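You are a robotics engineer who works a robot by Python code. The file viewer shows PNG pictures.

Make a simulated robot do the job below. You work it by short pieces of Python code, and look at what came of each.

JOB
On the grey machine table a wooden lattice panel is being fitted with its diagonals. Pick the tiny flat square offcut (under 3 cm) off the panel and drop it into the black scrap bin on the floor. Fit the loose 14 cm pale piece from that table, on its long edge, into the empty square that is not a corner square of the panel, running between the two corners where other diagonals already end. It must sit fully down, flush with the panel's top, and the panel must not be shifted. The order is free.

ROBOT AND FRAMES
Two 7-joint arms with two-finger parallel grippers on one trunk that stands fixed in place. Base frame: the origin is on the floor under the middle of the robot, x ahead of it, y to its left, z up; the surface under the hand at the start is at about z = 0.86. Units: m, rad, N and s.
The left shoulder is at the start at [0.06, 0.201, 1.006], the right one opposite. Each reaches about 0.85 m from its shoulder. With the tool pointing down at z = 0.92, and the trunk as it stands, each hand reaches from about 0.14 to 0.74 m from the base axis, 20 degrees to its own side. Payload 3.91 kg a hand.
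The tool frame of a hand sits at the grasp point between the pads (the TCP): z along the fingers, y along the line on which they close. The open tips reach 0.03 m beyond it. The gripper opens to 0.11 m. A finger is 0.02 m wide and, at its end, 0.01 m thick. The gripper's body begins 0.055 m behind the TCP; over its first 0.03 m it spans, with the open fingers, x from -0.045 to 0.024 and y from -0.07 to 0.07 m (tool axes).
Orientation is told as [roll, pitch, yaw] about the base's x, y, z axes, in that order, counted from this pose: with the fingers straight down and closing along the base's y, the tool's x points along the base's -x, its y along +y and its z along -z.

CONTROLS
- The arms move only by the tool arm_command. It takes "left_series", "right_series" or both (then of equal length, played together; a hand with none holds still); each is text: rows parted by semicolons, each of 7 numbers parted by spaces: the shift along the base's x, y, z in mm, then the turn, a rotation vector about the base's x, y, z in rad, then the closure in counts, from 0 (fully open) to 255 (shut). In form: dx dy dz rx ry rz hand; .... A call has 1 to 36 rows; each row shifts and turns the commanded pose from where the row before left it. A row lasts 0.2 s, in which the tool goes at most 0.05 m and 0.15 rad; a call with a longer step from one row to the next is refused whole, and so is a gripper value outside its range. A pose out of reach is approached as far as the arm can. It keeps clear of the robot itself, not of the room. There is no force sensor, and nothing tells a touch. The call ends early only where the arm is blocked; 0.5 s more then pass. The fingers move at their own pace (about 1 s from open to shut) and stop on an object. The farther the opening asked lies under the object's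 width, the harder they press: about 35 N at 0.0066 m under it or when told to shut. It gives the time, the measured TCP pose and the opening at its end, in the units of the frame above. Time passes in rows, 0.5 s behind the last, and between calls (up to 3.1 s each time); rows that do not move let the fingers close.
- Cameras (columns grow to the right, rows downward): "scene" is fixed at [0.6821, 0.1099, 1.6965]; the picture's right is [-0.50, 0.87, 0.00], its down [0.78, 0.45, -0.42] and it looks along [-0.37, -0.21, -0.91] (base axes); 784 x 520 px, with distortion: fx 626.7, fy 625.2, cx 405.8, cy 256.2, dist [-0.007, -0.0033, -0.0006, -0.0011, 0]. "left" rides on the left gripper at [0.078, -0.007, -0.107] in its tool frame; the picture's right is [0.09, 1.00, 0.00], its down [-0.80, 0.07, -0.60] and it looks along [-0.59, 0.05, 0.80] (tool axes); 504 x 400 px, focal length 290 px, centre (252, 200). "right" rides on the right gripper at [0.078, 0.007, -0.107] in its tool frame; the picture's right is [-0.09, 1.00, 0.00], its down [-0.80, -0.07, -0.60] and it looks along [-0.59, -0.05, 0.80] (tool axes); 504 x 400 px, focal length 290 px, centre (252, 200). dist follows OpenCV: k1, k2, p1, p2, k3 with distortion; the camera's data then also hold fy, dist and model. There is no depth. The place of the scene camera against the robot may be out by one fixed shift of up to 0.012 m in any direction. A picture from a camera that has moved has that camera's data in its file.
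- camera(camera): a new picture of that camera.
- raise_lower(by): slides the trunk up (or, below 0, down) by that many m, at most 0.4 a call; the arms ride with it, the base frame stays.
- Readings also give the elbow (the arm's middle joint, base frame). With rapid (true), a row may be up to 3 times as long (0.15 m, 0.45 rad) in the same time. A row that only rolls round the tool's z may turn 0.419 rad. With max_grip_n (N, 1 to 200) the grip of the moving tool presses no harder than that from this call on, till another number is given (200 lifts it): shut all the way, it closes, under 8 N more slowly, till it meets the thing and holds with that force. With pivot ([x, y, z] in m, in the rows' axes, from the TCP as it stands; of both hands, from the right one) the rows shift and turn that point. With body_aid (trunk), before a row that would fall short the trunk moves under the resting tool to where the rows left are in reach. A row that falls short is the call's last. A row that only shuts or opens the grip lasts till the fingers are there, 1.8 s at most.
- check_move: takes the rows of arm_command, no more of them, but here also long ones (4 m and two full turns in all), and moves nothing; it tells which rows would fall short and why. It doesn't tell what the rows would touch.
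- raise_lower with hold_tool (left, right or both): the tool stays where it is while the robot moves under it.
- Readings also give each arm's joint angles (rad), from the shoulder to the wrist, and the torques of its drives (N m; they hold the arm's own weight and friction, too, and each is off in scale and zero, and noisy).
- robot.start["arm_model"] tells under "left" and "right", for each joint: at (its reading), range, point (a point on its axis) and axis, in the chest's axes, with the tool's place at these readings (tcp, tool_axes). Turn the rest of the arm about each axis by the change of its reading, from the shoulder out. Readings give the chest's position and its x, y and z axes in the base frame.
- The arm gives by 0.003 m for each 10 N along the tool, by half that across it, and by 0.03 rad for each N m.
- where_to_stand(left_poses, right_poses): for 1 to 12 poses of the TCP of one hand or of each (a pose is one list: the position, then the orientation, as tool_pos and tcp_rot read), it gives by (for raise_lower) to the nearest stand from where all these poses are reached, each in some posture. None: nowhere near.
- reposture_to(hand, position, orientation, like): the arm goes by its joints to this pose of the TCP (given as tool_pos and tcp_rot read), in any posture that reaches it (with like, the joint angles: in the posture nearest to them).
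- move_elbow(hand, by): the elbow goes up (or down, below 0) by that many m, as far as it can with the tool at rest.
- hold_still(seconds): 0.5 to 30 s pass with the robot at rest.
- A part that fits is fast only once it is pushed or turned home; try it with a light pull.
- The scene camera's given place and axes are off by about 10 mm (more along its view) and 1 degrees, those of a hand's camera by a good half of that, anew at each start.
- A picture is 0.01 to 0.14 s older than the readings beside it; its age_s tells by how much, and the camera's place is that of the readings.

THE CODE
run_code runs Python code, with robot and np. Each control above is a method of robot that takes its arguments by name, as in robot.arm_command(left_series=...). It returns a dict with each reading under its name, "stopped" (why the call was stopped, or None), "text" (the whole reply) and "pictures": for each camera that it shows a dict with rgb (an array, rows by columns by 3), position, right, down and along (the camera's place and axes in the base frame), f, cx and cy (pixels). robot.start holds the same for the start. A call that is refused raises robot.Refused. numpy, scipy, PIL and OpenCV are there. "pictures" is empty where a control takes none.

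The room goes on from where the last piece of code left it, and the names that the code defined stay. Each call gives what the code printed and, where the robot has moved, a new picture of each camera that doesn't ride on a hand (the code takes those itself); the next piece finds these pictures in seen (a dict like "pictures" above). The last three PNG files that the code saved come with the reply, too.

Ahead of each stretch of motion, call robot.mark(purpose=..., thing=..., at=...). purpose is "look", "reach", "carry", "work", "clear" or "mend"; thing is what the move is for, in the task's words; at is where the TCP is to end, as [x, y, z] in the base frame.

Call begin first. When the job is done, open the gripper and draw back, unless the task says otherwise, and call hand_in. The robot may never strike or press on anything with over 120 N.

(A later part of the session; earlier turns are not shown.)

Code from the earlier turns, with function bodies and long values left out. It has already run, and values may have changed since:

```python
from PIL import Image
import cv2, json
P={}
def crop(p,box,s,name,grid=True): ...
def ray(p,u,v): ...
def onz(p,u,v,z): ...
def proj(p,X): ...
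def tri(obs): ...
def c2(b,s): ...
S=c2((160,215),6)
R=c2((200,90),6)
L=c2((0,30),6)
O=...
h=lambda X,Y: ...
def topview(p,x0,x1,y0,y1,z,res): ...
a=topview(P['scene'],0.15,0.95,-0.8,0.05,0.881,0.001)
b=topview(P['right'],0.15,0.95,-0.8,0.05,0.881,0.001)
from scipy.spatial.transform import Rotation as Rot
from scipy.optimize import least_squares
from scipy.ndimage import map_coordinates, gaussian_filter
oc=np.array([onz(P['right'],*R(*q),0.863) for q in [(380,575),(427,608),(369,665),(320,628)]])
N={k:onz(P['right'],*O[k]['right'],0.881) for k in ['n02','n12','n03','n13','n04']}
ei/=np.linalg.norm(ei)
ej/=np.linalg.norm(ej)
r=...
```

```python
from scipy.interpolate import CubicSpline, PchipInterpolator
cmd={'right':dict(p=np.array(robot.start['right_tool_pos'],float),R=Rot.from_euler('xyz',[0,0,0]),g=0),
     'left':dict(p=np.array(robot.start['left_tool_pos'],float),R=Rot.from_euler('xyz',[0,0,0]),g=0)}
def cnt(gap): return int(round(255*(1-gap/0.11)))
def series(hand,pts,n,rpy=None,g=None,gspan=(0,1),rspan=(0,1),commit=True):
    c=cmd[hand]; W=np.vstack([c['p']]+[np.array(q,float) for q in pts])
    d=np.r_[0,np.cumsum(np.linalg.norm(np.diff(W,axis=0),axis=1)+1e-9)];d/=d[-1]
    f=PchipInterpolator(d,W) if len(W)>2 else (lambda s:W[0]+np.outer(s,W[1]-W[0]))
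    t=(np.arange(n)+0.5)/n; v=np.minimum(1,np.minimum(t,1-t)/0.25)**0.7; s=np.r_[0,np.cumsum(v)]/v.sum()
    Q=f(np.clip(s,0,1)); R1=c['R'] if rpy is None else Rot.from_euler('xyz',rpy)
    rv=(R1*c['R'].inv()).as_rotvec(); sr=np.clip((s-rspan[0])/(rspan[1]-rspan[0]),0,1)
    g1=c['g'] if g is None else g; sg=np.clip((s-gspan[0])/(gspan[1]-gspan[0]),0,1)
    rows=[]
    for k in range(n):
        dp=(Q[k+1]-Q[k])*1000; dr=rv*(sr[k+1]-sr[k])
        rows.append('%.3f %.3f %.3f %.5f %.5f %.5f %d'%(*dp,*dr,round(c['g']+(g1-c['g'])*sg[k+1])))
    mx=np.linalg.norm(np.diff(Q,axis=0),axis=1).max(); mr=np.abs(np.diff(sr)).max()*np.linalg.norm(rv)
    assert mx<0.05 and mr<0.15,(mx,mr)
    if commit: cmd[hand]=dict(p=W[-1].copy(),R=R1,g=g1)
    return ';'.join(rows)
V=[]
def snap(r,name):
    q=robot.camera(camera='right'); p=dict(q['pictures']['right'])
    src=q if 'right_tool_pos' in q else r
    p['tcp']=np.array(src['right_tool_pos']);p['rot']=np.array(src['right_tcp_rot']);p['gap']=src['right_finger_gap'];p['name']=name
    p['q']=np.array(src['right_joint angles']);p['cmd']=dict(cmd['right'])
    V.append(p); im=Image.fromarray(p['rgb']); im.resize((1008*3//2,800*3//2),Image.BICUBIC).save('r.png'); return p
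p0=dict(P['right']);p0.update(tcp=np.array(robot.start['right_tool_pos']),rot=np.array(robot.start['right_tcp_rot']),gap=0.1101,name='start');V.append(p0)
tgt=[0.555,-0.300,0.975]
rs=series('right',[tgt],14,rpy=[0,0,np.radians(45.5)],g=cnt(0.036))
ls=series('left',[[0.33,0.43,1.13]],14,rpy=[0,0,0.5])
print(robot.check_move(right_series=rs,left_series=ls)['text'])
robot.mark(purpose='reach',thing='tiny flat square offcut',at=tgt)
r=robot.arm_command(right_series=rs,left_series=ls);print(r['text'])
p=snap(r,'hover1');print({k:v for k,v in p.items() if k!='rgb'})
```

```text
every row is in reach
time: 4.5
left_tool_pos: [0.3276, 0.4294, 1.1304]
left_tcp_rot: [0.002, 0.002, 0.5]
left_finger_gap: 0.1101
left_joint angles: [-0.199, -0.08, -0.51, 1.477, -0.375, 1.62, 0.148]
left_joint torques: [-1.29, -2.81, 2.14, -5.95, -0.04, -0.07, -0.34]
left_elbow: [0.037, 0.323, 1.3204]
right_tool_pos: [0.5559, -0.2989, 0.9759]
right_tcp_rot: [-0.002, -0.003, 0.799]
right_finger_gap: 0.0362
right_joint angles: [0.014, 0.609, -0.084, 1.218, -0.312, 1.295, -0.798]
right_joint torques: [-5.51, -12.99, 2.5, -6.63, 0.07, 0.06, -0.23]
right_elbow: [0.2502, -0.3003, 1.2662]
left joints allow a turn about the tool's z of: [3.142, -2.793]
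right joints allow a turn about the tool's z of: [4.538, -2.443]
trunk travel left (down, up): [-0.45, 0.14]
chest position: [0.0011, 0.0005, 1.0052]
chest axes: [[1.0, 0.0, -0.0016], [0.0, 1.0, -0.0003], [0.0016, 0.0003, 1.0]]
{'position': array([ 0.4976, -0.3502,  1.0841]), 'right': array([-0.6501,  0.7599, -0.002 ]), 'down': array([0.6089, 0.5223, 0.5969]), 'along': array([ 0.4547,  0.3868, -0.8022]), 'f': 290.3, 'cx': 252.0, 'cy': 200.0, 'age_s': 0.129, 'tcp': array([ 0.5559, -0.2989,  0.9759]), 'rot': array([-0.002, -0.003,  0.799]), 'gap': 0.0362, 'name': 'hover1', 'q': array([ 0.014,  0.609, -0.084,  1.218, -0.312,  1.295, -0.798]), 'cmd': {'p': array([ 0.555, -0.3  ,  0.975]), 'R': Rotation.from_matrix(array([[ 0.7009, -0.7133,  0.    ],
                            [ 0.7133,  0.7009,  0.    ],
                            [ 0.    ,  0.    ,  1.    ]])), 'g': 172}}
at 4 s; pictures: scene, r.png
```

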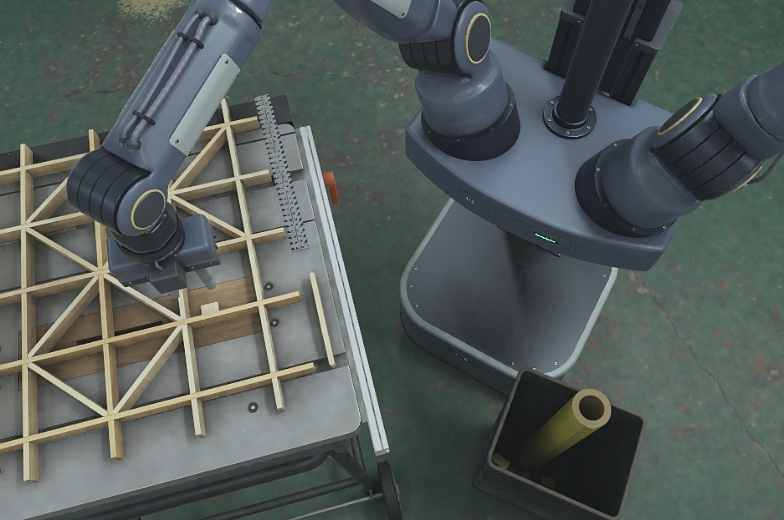

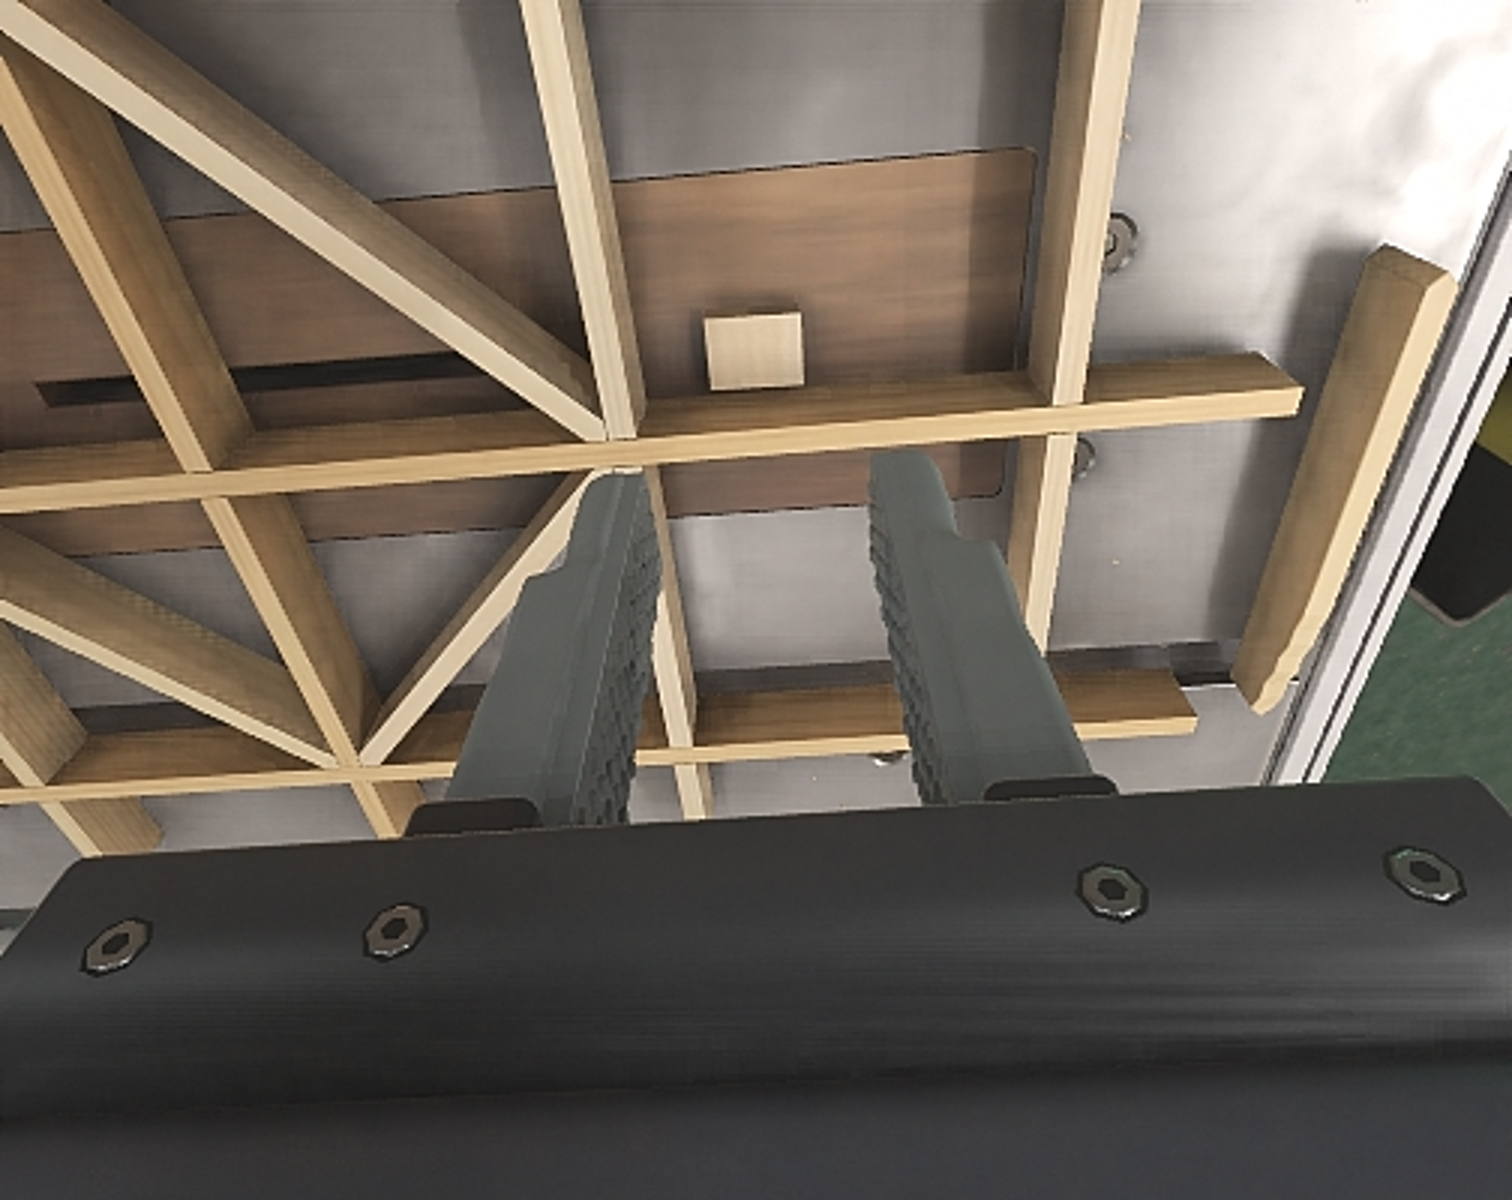

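```python
F0=np.diag([-1.,1,-1])
def toolR(rot): return Rot.from_euler('xyz',rot).as_matrix()@F0
def camR(p): 
    M=np.c_[p['right'],p['down'],p['along']]; U,_,Vt=np.linalg.svd(M); return U@Vt
for p in V:
    Rt=toolR(p['rot']); print(Rt.T@(p['position']-p['tcp']),'\n',Rt.T@camR(p))
def mkcam(p,Rm,t):
    q=dict(p);q['position']=np.array(t);q['right'],q['down'],q['along']=Rm[:,0],Rm[:,1],Rm[:,2];return q
# lattice frame: origin node(1,3) top; u along i, v along j
def latpts(Lp,uvz):
    x0,y0,z0,th=Lp[:4];c,s=np.cos(th),np.sin(th);uvz=np.atleast_2d(uvz)
    return np.c_[x0+c*uvz[:,0]-s*uvz[:,1],y0+s*uvz[:,0]+c*uvz[:,1],z0+uvz[:,2]]
def lat_samples(step=0.03):
    out=[]  # (gi,gj, dir(0: along i,1: along j), side)
    for i in range(4):
        for j in range(4):
            for t in np.arange(0.16,0.85,step):
                for sd in(-1,1): out.append((i-1,j+t-3,1,sd))
    for j in range(5):
        for i in range(3):
            for t in np.arange(0.16,0.85,step):
                for sd in(-1,1): out.append((i+t-1,j-3,0,sd))
        for t in np.arange(-0.42,-0.1,step):
            for sd in(-1,1): out.append((t-1,j-3,0,sd))
    return np.array(out)
LS=lat_samples()
def lat_edge(Lp,Sm,w=None):
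    a=Lp[4]; w=Lp[5] if w is None else w
    u=Sm[:,0]*a+(Sm[:,2]==1)*Sm[:,3]*w/2; v=Sm[:,1]*a+(Sm[:,2]==0)*Sm[:,3]*w/2
    X=np.c_[u,v,0*u]; D=np.c_[Sm[:,2]==0,Sm[:,2]==1,0*u]*0.001; Nn=np.c_[(Sm[:,2]==1)*Sm[:,3],(Sm[:,2]==0)*Sm[:,3],0*u]*0.001
    return latpts(Lp,X),latpts(Lp,X+D),latpts(Lp,X+Nn)
def gripmask(p):
    a=gaussian_filter(p['rgb'].astype(float),(1,1,0))
    m=(a[...,1]>a[...,0]+1)|((a.max(2)<85)&(a[...,0]<a[...,2]+8))
    return cv2.dilate(m.astype(np.uint8),np.ones((5,5),np.uint8))>0
def find_edges(p,cam,X,XD,XN,rng=3,mask=None,thr=6):
    u=proj(cam,X);d=proj(cam,XD)-u;d/=np.linalg.norm(d,axis=1)[:,None]
    n=np.c_[-d[:,1],d[:,0]];n*=np.sign(((proj(cam,XN)-u)*n).sum(1))[:,None]
    a=p['rgb'].astype(float);g=0.5*a[...,0]+0.5*a[...,1]
    H,W=g.shape;ts=np.arange(-rng-1,rng+1.01,0.1)
    prof=0
    for k in(-1,0,1):
        q=u[:,None]+k*d[:,None]+ts[None,:,None]*n[:,None]
        prof=prof+map_coordinates(g,[q[...,1],q[...,0]],order=3,mode='nearest')/3
    gr=(prof[:,:-10]-prof[:,10:]);tt=ts[5:-5]
    k=gr.argmax(1);ok=(gr.max(1)>thr)&(k>0)&(k<len(tt)-1)&(u[:,0]>4)&(u[:,0]<W-5)&(u[:,1]>4)&(u[:,1]<H-5)&((X-cam['position'])@cam['along']>0.02)
    e=u+tt[k][:,None]*n
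    ei_=np.clip(np.round(e).astype(int),0,[W-1,H-1])
    ins=np.clip(np.round(e-1.2*n).astype(int),0,[W-1,H-1]);ci=a[ins[:,1],ins[:,0]]
    ok&=(ci[:,0]>ci[:,2]+22)&(ci[:,0]>140)
    if mask is not None: ok&=~mask[ei_[:,1],ei_[:,0]]
    return e,n,ok
def pert(p,x): return mkcam(p,camR(p)@Rot.from_rotvec(x[:3]).as_matrix(),p['position']+x[3:6])
def fitview(p,Lp,cam,rngs=(4,2.5,1.5,1.5),extra=None):
    m=gripmask(p) if 'dist' not in p else None
    if extra is not None: m=extra if m is None else m|extra
    w=Lp[5]
    for rg in rngs:
        e,n,ok=find_edges(p,cam,*lat_edge(Lp,LS,w),rng=rg,mask=m)
        f=lambda x:((proj(pert(cam,x),lat_edge(Lp,LS[ok],x[6])[0])-e[ok])*n[ok]).sum(1)
        s=least_squares(f,np.r_[np.zeros(6),w],loss='cauchy',f_scale=0.3,x_scale=0.001);cam=pert(cam,s.x);w=s.x[6]
    res=f(np.r_[np.zeros(6),w]); good=np.abs(res)<0.7
    p['E']=(LS[ok][good],e[ok][good],n[ok][good]);p['fit']=cam
    print(p.get('name'),ok.sum(),good.sum(),'rms',res[good].std().round(3),'w',round(w,5))
    return cam
def pnp(p,Lp,nodes):
    X=latpts(Lp,[((i-1)*Lp[4],(j-3)*Lp[4],0) for i,j in nodes]);uv=np.array(list(nodes.values()))
    s=least_squares(lambda x:np.r_[(proj(pert(p,x),X)-uv).ravel(),x*10],np.zeros(6));return pert(p,s.x)
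Lp=np.array([0.597,-0.308,0.881,np.radians(-44.5),0.107,0.0065])
t3=lambda X,Y:((X+.5)/3-.5,(Y+.5)/3-.5)
c0=pnp(V[0],Lp,{(0,2):O['n02']['right'],(1,2):O['n12']['right'],(0,3):O['n03']['right'],(1,3):O['n13']['right'],(0,4):O['n04']['right'],(0,0):h(178,22),(2,0):h(64,300),(1,1):h(272,282)})
c1=pnp(V[1],Lp,{(1,3):t3(624,452),(0,3):t3(1066,418),(2,3):t3(207,484),(1,4):t3(682,754),(2,4):t3(350,774),(3,4):t3(35,794)})
cs=pnp(P['scene'],Lp,{(0,2):O['n02']['scene'],(1,2):O['n12']['scene'],(0,3):O['n03']['scene'],(1,3):O['n13']['scene'],(0,4):O['n04']['scene'],(0,0):h(455,250),(2,0):h(186,309),(3,4):h(53,880)})
for p,c in [(V[0],c0),(V[1],c1),(P['scene'],cs)]:
    c=fitview(p,Lp,c,rngs=(2,1.5,1.5));print(c['position']-p['position'],np.degrees(Rot.from_matrix(camR(p).T@camR(c)).as_rotvec()))
def show(p,name,s=3,pts=None):
    im=cv2.resize(p['rgb'],None,fx=s,fy=s,interpolation=cv2.INTER_CUBIC)
    for q in (p['E'][1] if pts is None else pts): cv2.circle(im,tuple(np.round((q+.5)*s-.5).astype(int)),1,(255,0,0),-1)
    Image.fromarray(im).save(name)
show(V[0],'a.png');show(V[1],'b.png')
```

```text
[ 0.0774  0.0079 -0.1083] 
 [[-0.0877 -0.7999 -0.5936]
 [ 0.9961 -0.072  -0.0502]
 [-0.0026 -0.5957  0.8032]]
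[ 0.0771  0.0058 -0.1084] 
 [[-0.0913 -0.8008 -0.5919]
 [ 0.9958 -0.0732 -0.0545]
 [ 0.0003 -0.5944  0.8042]]
start 1173 1171 rms 0.077 w 0.00719
[ 0.0034  0.0004 -0.0056] [0.2385 0.2284 0.0315]
hover1 472 470 rms 0.148 w 0.007
[ 0.0041  0.0026 -0.0084] [ 0.2508  0.3001 -0.028 ]
None 1202 1195 rms 0.129 w 0.00712
[ 0.0106 -0.0034  0.0059] [ 0.4683 -0.2065 -0.1016]
at 4 s; pictures: a.png, b.png
```

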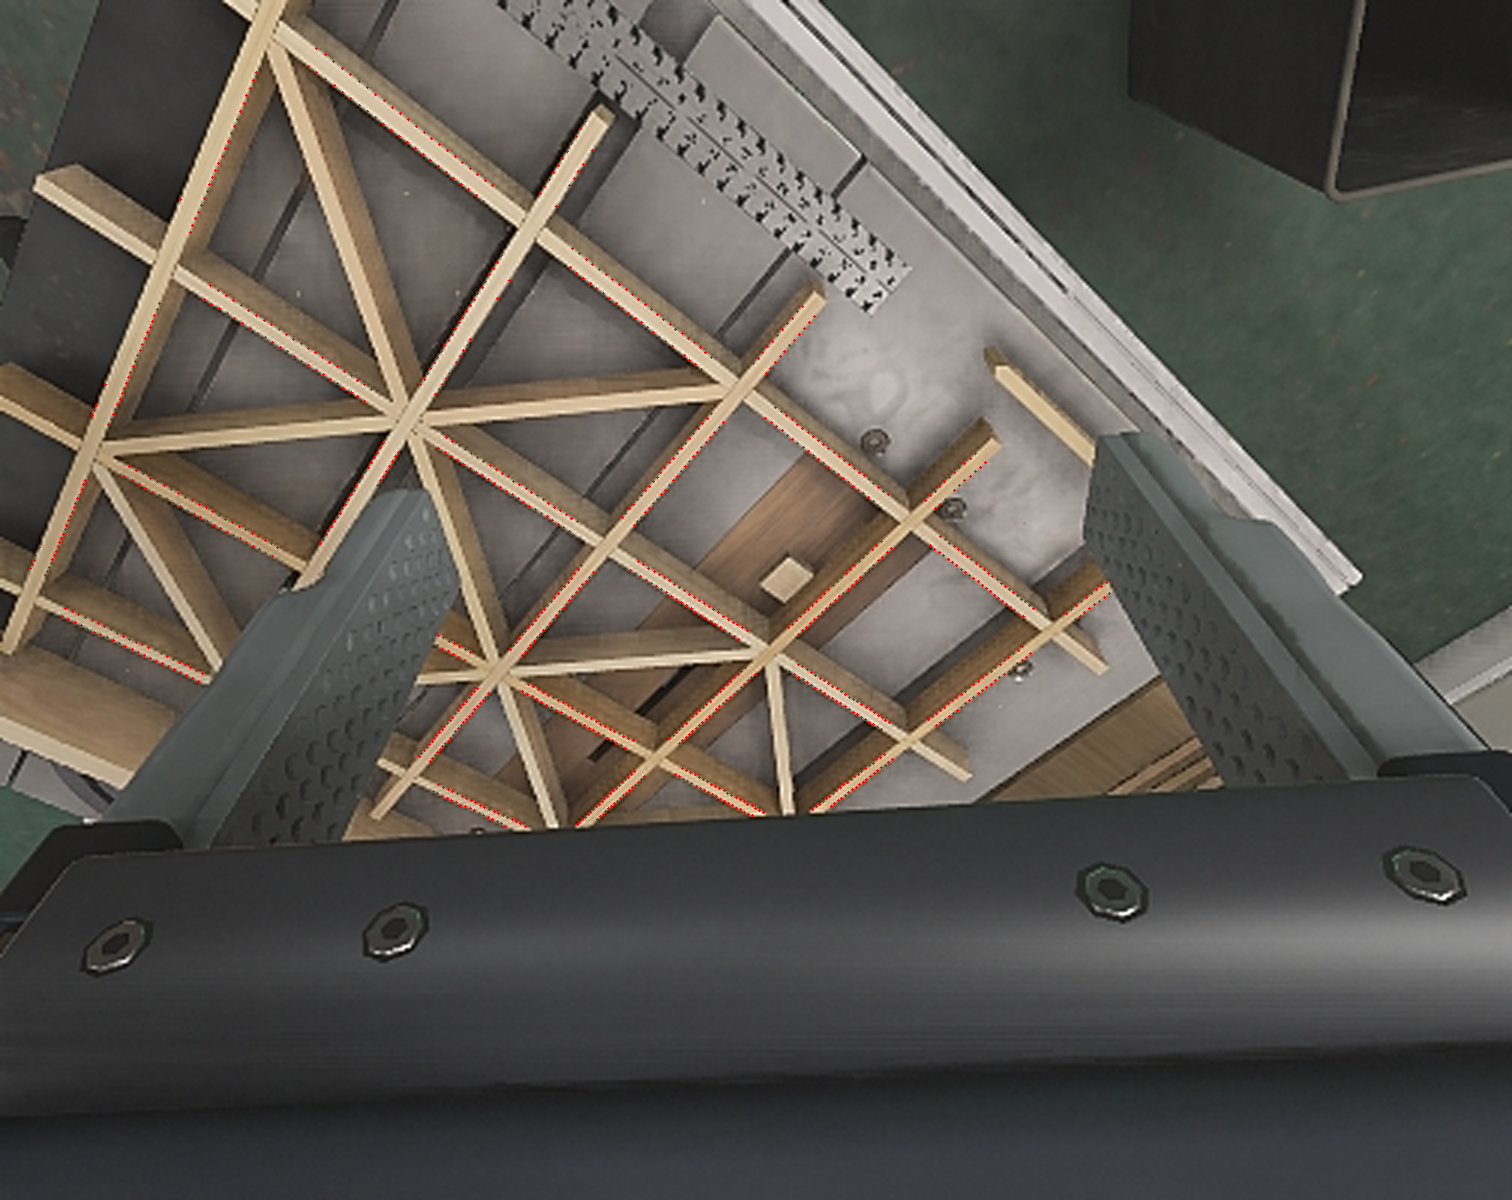

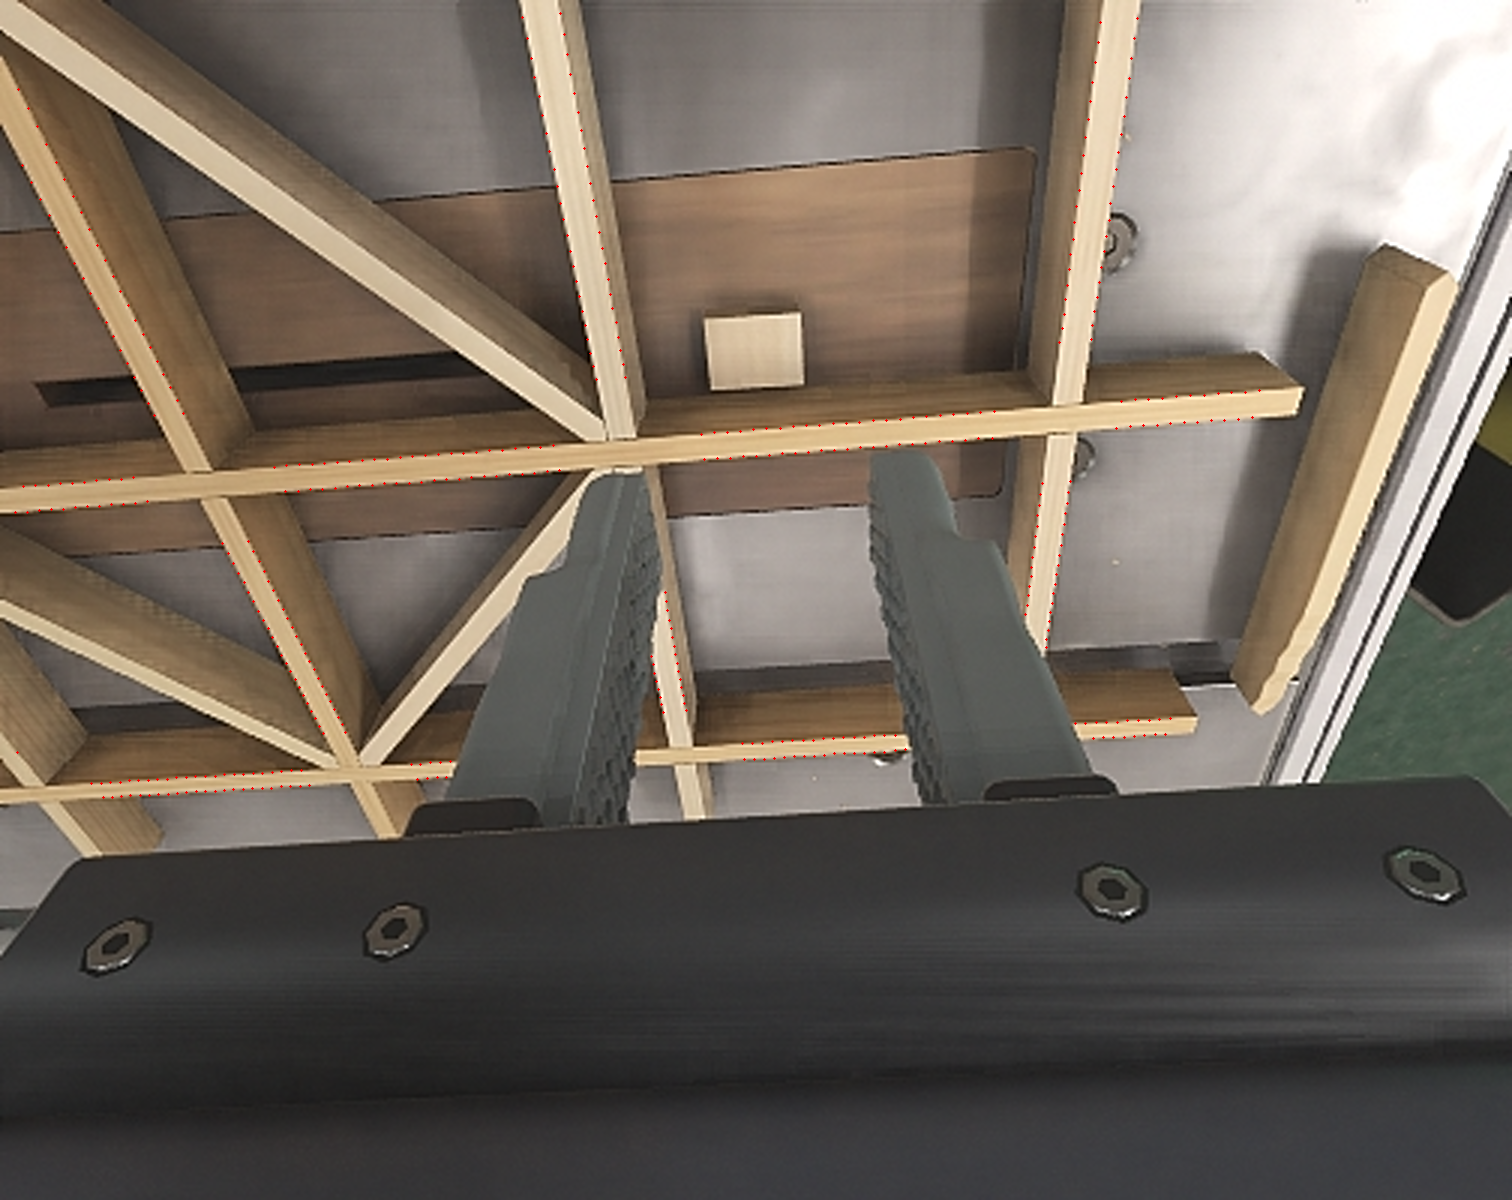

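```python
crop(V[0],(120,130,400,230),5,'a.png')
crop(V[1],(180,85,340,205),9,'b.png')
crop(V[1],(390,70,504,250),7,'c.png')
```

```text
at 4 s; pictures: a.png, b.png, c.png
```

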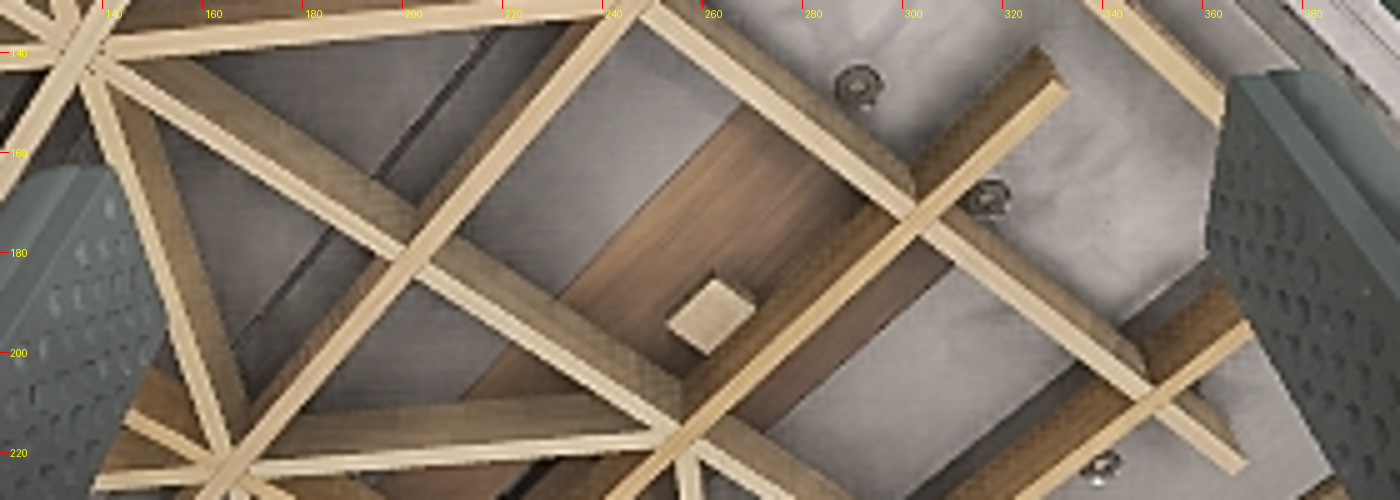

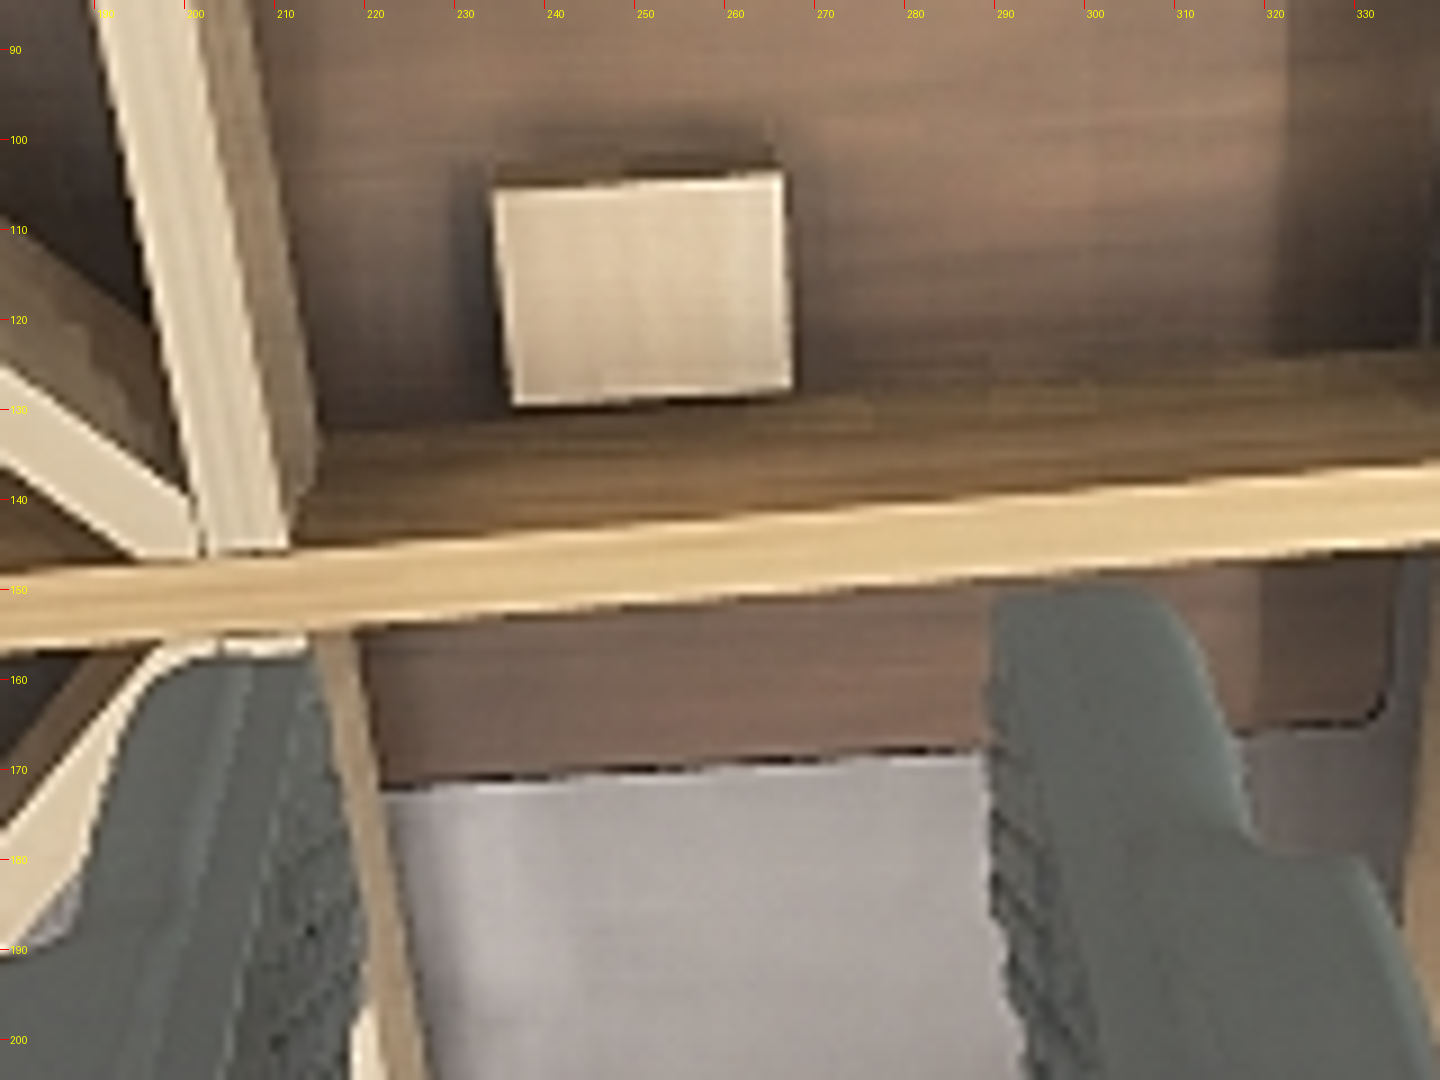

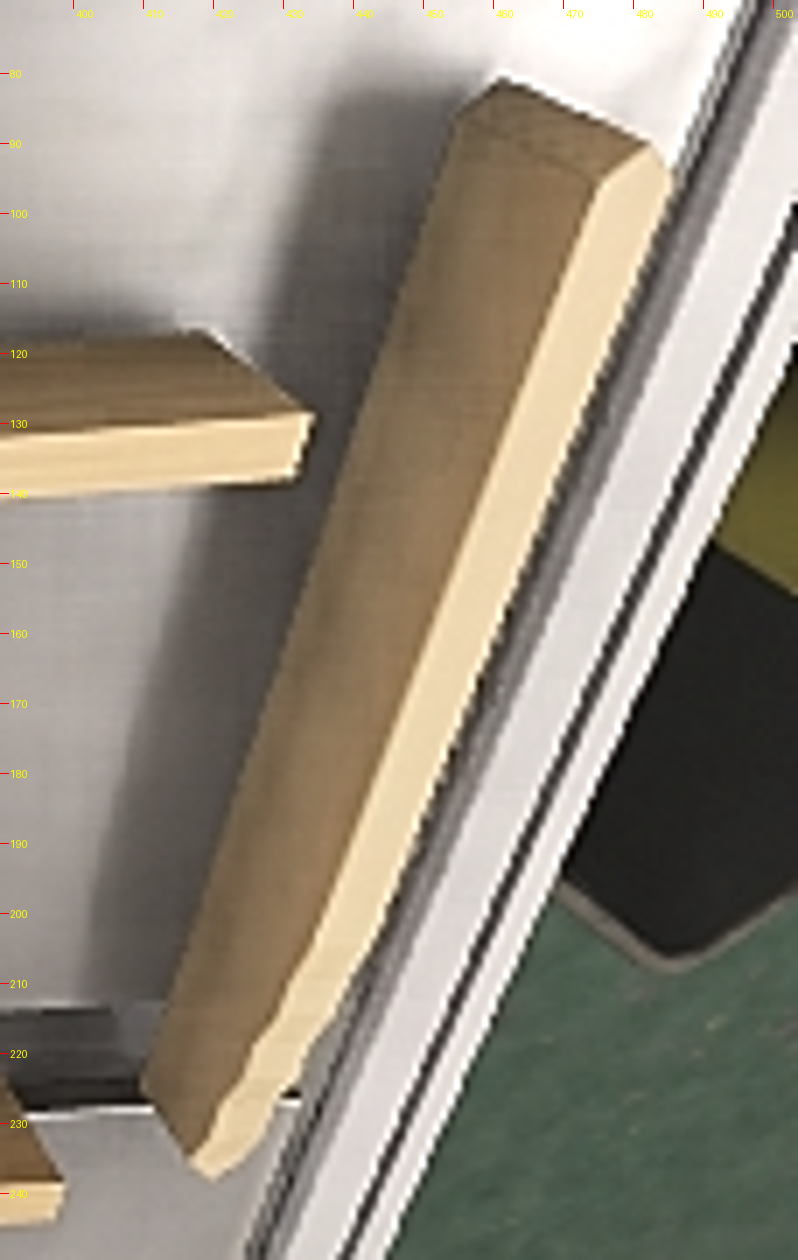

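```python
A=c2((120,130),5);B=c2((180,85),9);C=c2((390,70),7)
Rn=np.array([[-0.0895,-0.8004,-0.5928],[0.996,-0.0726,-0.0524],[-0.001,-0.595,0.8037]]);U,_,Vt=np.linalg.svd(Rn);Rn=U@Vt
tn=np.array([0.0775,0.007,-0.108])
def toolcam(x): return mkcam(dict(f=290.3,cx=252.,cy=200.),Rn@Rot.from_rotvec(x[:3]).as_matrix(),tn+x[3:6])
def toolpose(p):  # tool pose as the picture's camera data tell it
    Rt=camR(p)@Rn.T; return Rt,p['position']-Rt@tn
FT=[((0.01,0.05505,0.03),A(1230,76)),((-0.01,0.05505,0.03),A(1205,250)),((0.01,-0.05505,0.03),A(110,168)),((-0.01,-0.05505,0.03),A(170,325)),
    ((0.01,0.0181,0.03),B(993,594)),((0.01,-0.0181,0.03),B(316,658))]
FX=np.array([a for a,b in FT]);FU=np.array([b for a,b in FT])
print(proj(toolcam(np.zeros(6)),FX)-FU)
def calib(views,Lp,he=np.zeros(6)):
    n=len(views)
    def cams(z):
        out=[]
        for k,p in enumerate(views):
            Rt,tt=toolpose(p);d=z[12+6*k:18+6*k]
            Rt=Rot.from_rotvec(d[:3]).as_matrix()@Rt;tt=tt+d[3:];tc=toolcam(z[6:12])
            out.append(mkcam(p,Rt@camR(tc),tt+Rt@tc['position']))
        return out
    def f(z):
        r=[z[6:9]/0.008,z[9:12]/0.004,((proj(toolcam(z[6:12]),FX)-FU)/0.8).ravel()]
        for k,(p,c) in enumerate(zip(views,cams(z))):
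            Sm,e,nn=p['E'];r.append(((proj(c,lat_edge(z[:6],Sm)[0])-e)*nn).sum(1)/0.6)
            d=z[12+6*k:18+6*k];r+=[d[:3]/0.002,d[3:]/0.0005]
        return np.concatenate(r)
    s=least_squares(f,np.r_[Lp,he,np.zeros(6*n)],x_scale=0.001)
    sd=np.sqrt(np.diag(np.linalg.inv(s.jac.T@s.jac)))
    for p,c in zip(views,cams(s.x)): p['fit']=c
    print('L',s.x[:6],np.degrees(s.x[3]),'sd',sd[:6]);print('he',s.x[6:12],'sd',sd[6:12]);print(s.x[12:].reshape(-1,6));print('tips',(proj(toolcam(s.x[6:12]),FX)-FU).ravel())
    return s.x[:6],s.x[6:12]
Lp,he=calib(V,Lp)
cs=fitview(P['scene'],Lp,pnp(P['scene'],Lp,{(0,2):O['n02']['scene'],(1,2):O['n12']['scene'],(0,3):O['n03']['scene'],(1,3):O['n13']['scene'],(0,4):O['n04']['scene'],(0,0):h(455,250),(2,0):h(186,309),(3,4):h(53,880)}),rngs=(2,1.5))
c0,c1=V[0]['fit'],V[1]['fit']
def tolat(X):
    X=np.atleast_2d(X)-Lp[:3];c,s=np.cos(Lp[3]),np.sin(Lp[3]);return np.c_[c*X[:,0]+s*X[:,1],-s*X[:,0]+c*X[:,1],X[:,2]]
for nm,ob in {'oc near-left':[(c1,B(494,191)),(c0,R(320,628)),(cs,S(245,543))],'oc near-right':[(c1,B(782,172)),(c0,R(380,575)),(cs,S(345,521))],
  'oc far-right':[(c1,B(793,386)),(c0,R(427,608))],'oc far-left':[(c1,B(513,406)),(c0,R(369,665))],
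  'boltA':[(c0,O['bA']['right']),(cs,O['bA']['scene'])],'dust':[(c1,t3(1115,562)),(cs,S(787,759))],
  'tip top':[(c1,C(650,143)),(c0,R(792,192)),(cs,S(911,340))],'tip bottom':[(c1,C(503,77)),(c0,R(768,156))],'far tip':[(c1,C(211,1180)),(cs,S(1033,908))],
  'bar end top':[(c1,C(315,412)),(c0,R(785,334))],'bar end bottom':[(c1,C(205,328)),(c0,R(763,294))]}.items():
    X,e=tri(ob);print(nm,X,tolat(X)[0],np.array(e))
```

```text
[[-8.3452 -6.4696]
 [-7.881  -7.7016]
 [ 5.2357 -7.5141]
 [ 3.8821 -7.7523]
 [-5.0974 -6.2964]
 [ 0.9632 -7.703 ]]
L [ 0.5943 -0.3108  0.8797 -0.7796  0.1063  0.007 ] -44.66515214415595 sd [0.0007 0.0005 0.0009 0.0028 0.0003 0.    ]
he [ 0.004   0.0027  0.0019 -0.0019 -0.0015  0.0101] sd [0.0015 0.0021 0.0023 0.0003 0.0004 0.0005]
[[ 0.0001 -0.0002 -0.001   0.0006 -0.0001  0.0008]
 [ 0.0002  0.0007  0.0006 -0.0006  0.0001 -0.0008]]
tips [ 0.2876 -0.386  -0.1548 -0.0181  0.2077 -0.2082 -0.1698  0.939  -1.1728  0.2084  0.3978 -0.7965]
None 1202 1195 rms 0.129 w 0.00708
oc near-left [ 0.5606 -0.3137  0.8628] [-0.0219 -0.0257 -0.0169] [0.0001 0.0003 0.0003]
oc near-right [ 0.5445 -0.2967  0.8632] [-0.0453 -0.025  -0.0166] [0.0004 0.0004 0.0001]
oc far-right [ 0.5571 -0.2843  0.8623] [-0.045  -0.0073 -0.0174] [0.0003 0.0003]
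oc far-left [ 0.5739 -0.3011  0.8629] [-0.0213 -0.0075 -0.0169] [0.0001 0.0001]
boltA [ 0.4865 -0.2508  0.855 ] [-0.1188 -0.0331 -0.0247] [0.0003 0.0003]
dust [ 0.5396 -0.1742  0.8575] [-0.1348  0.0587 -0.0222] [0. 0.]
tip top [ 0.443  -0.2006  0.8795] [-0.185  -0.028  -0.0002] [0.0002 0.     0.0001]
tip bottom [ 0.4433 -0.2009  0.8566] [-0.1846 -0.0279 -0.0232] [0.0001 0.0001]
far tip [ 0.5428 -0.1018  0.8718] [-0.1835  0.1124 -0.008 ] [0.0006 0.0006]
bar end top [ 0.4769 -0.1996  0.8793] [-0.1616 -0.0035 -0.0005] [0. 0.]
bar end bottom [ 0.4772 -0.2     0.8565] [-0.1611 -0.0035 -0.0232] [0.0002 0.0002]
at 4 s; pictures: none, as the robot has not moved
```

```python
tc=toolcam(he)
def onx(c,uv,x):
    o,d=ray(c,*uv);return o+d*(x-o[0])/d[0]
for q in [(993,594),(1140,590),(1190,640),(1250,830),(1290,853),(1365,865),(1440,1050)]: print(q,onx(tc,B(*q),0.01))
for q in [(1020,615),(1075,770),(1110,778)]: print(q,onx(tc,t3(*q),0.01))
for q in [(316,658),(200,657),(140,700),(75,900),(40,945),(0,955)]: print(q,onx(tc,B(*q),0.01))
def toolfit(p):
    tc=toolcam(he);Rt=camR(p['fit'])@camR(tc).T;return Rt,p['fit']['position']-Rt@tc['position']
for p in V:
    Rt,tt=toolfit(p);print(tt,Rot.from_matrix(Rt@F0).as_euler('xyz'),p['tcp'],p['rot'])
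print(latpts(Lp,[-0.0334,-0.0185,0]))
```

```text
(993, 594) [0.01   0.0187 0.0301]
(1140, 590) [0.01   0.0264 0.0292]
(1190, 640) [0.01   0.0281 0.0232]
(1250, 830) [0.01   0.0277 0.0046]
(1290, 853) [0.01   0.0291 0.0024]
(1365, 865) [0.01   0.0321 0.0009]
(1440, 1050) [ 0.01   0.032 -0.013]
(1020, 615) [ 0.01    0.0316 -0.015 ]
(1075, 770) [ 0.01    0.0308 -0.0398]
(1110, 778) [ 0.01    0.0337 -0.041 ]
(316, 658) [ 0.01   -0.0182  0.0292]
(200, 657) [ 0.01   -0.0248  0.0304]
(140, 700) [ 0.01   -0.0274  0.026 ]
(75, 900) [ 0.01   -0.0275  0.0065]
(40, 945) [ 0.01   -0.0285  0.0028]
(0, 955) [ 0.01   -0.0303  0.0022]
[ 0.369  -0.2983  1.1459] [0.0005 0.0008 0.0008] [ 0.3681 -0.2993  1.1448] [-0.001  0.002  0.   ]
[ 0.5565 -0.2996  0.9755] [-0.0026 -0.0018  0.7978] [ 0.5559 -0.2989  0.9759] [-0.002 -0.003  0.799]
[[ 0.5575 -0.3004  0.8797]]
at 4 s; pictures: none, as the robot has not moved
```

```python
def track(p,ref=None):
    Rt,tt=toolpose(p);tc=toolcam(he)
    c=fitview(p,Lp,mkcam(p,Rt@camR(tc),tt+Rt@tc['position']),rngs=(4,2.5,1.5))
    Rt,tt=toolfit(p);print('fit tcp',tt,Rot.from_matrix(Rt@F0).as_euler('xyz'),'\nread   ',p['tcp'],p['rot'],'\ncam    ',toolpose(p)[1],Rot.from_matrix(toolpose(p)[0]@F0).as_euler('xyz'),'\ncmd    ',p['cmd']['p'],p['cmd']['R'].as_euler('xyz'))
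    return Rt,tt
robot.mark(purpose='reach',thing='tiny flat square offcut',at=[0.5563,-0.3007,0.888])
r=robot.arm_command(right_series=series('right',[[0.5563,-0.3007,0.917]],4,g=cnt(0.032)));print(r['stopped'],r['right_finger_gap'])
p=snap(r,'hover2');Rt,tt=track(p);print('tips in lattice',tolat(tt+Rt@[0,0,0.03]))
Lp,he=calib(V,Lp,he)
```

```text
None 0.0321
hover2 261 256 rms 0.141 w 0.00686
fit tcp [ 0.5591 -0.3019  0.9183] [-0.0011  0.0003  0.7984] 
read    [ 0.5587 -0.3001  0.9187] [ 0.    -0.001  0.799] 
cam     [ 0.5587 -0.2991  0.9189] [-0.0005  0.      0.7999] 
cmd     [ 0.5563 -0.3007  0.917 ] [0.     0.     0.7941]
tips in lattice [[-0.0312 -0.0185  0.0086]]
L [ 0.5938 -0.3095  0.8805 -0.7756  0.1061  0.007 ] -44.43817307353042 sd [0.0005 0.0004 0.0007 0.0026 0.0002 0.    ]
he [ 0.004   0.0046 -0.0006 -0.0018 -0.0017  0.01  ] sd [0.0012 0.0019 0.0021 0.0003 0.0003 0.0005]
[[ 0.0001 -0.0001 -0.0002  0.0008  0.0002  0.0008]
 [ 0.0004  0.0007  0.0014 -0.0009  0.0014 -0.0006]
 [-0.0004 -0.0003 -0.0006  0.0002 -0.0015 -0.0002]]
tips [ 0.2053 -0.0176 -0.3464  0.2814  0.2356 -0.4914 -0.2586  0.6842 -1.1427  0.3465  0.4624 -0.8724]
at 6 s; pictures: scene, r.png
```

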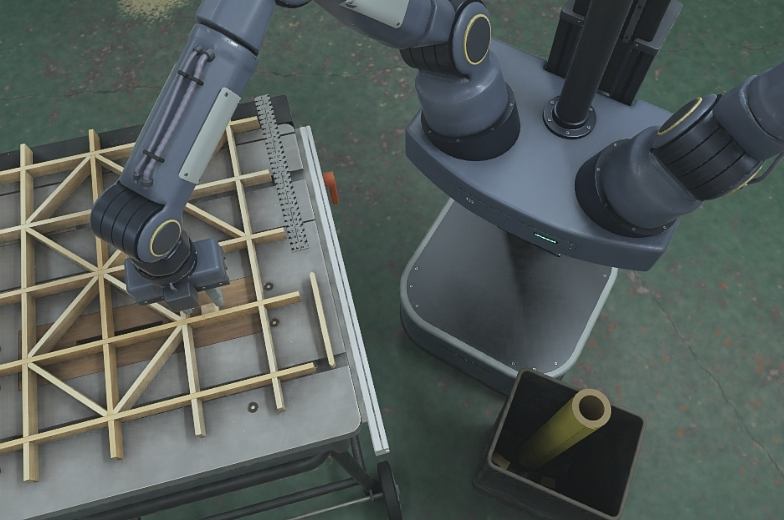

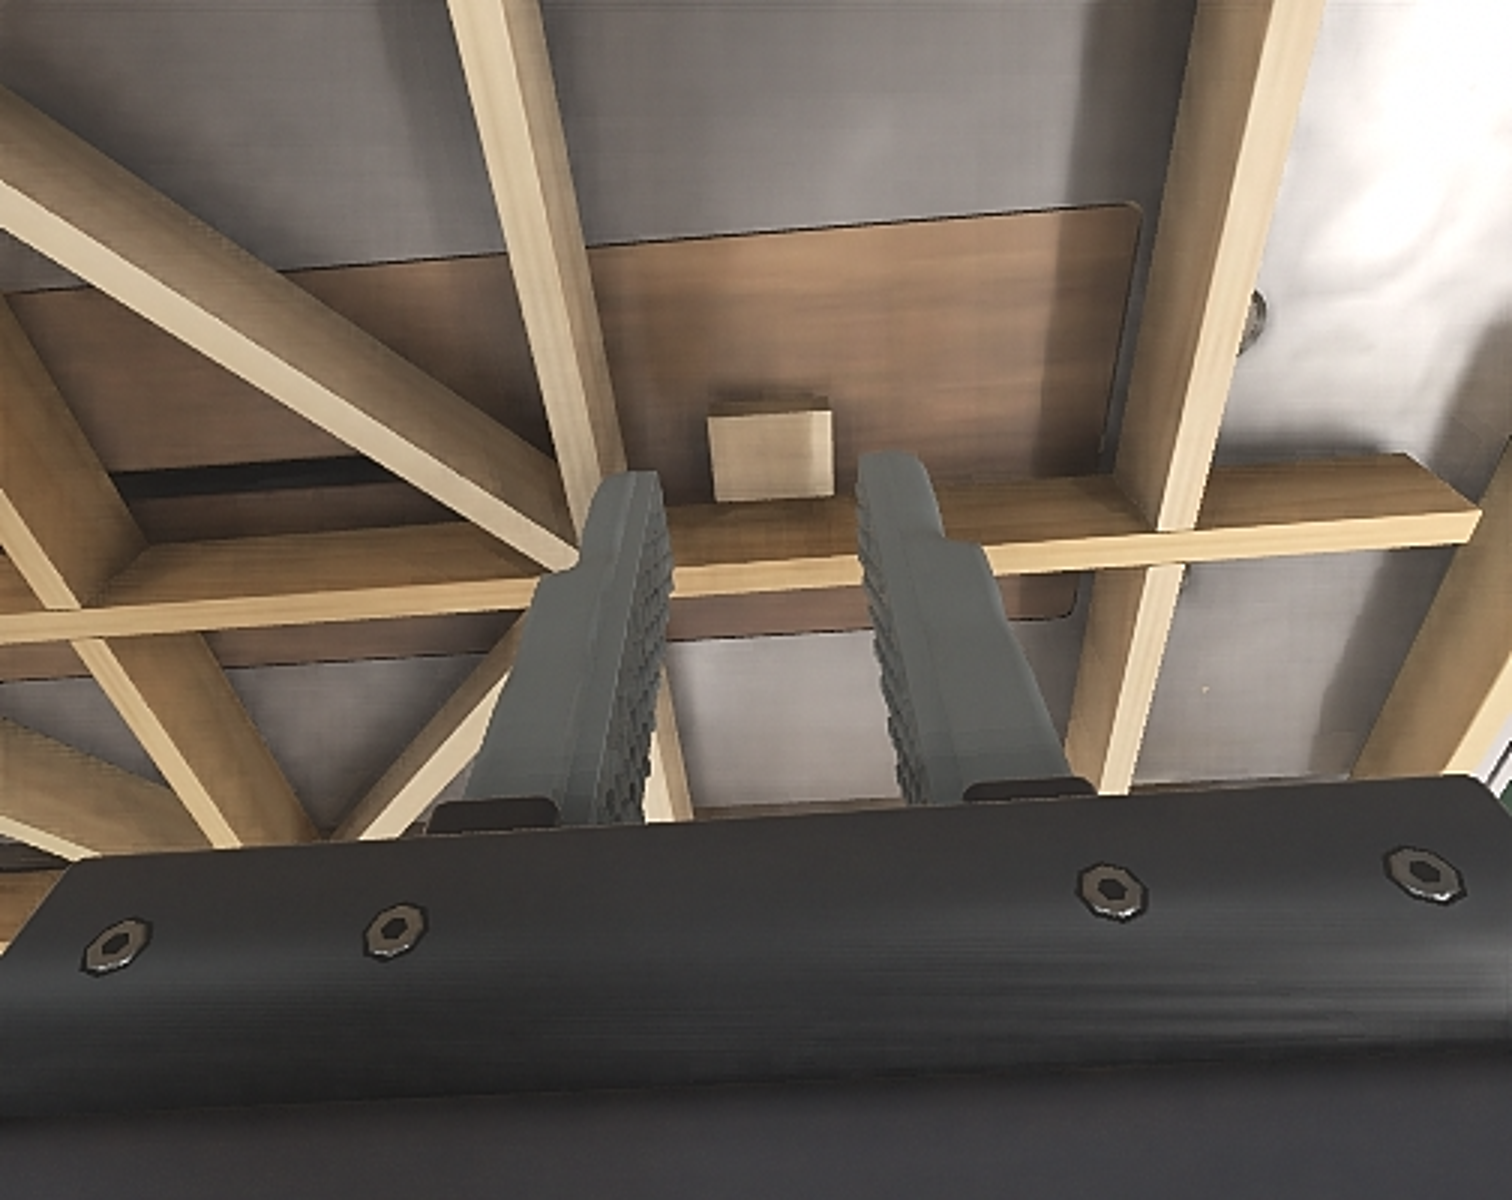

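```python
def latvec(v): return latpts(Lp,v)[0]-Lp[:3]
Rt,tt=toolfit(V[-1]);tip=tolat(tt+Rt@[0,0,0.03])[0];print(tip)
d=latvec(np.array([-0.0335,-0.0185,-0.0218])-tip);print(d)
c=cmd['right']['p']
r=robot.arm_command(right_series=series('right',[c+[d[0],d[1],-0.008],c+d],5));print(r['stopped'],r['right_finger_gap'],r['right_joint torques'])
p=snap(r,'down');Rt,tt=track(p);print('tips in lattice',tolat(tt+Rt@[0,0,0.03]))
```

```text
[-0.0311 -0.0182  0.0082]
[-0.0019  0.0015 -0.03  ]
None 0.0319 [-2.31, -5.69, 1.36, -0.49, 0.33, -0.14, -0.23]
down 214 210 rms 0.152 w 0.00683
fit tcp [ 0.5557 -0.298   0.8966] [-0.0032 -0.0027  0.7986] 
read    [ 0.5548 -0.2988  0.8962] [-0.002 -0.003  0.799] 
cam     [ 0.5561 -0.2979  0.8966] [-0.0032 -0.0023  0.7984] 
cmd     [ 0.5544 -0.2992  0.887 ] [0.     0.     0.7941]
tips in lattice [[-0.0352 -0.0184 -0.0139]]
at 7 s; pictures: scene, r.png
```

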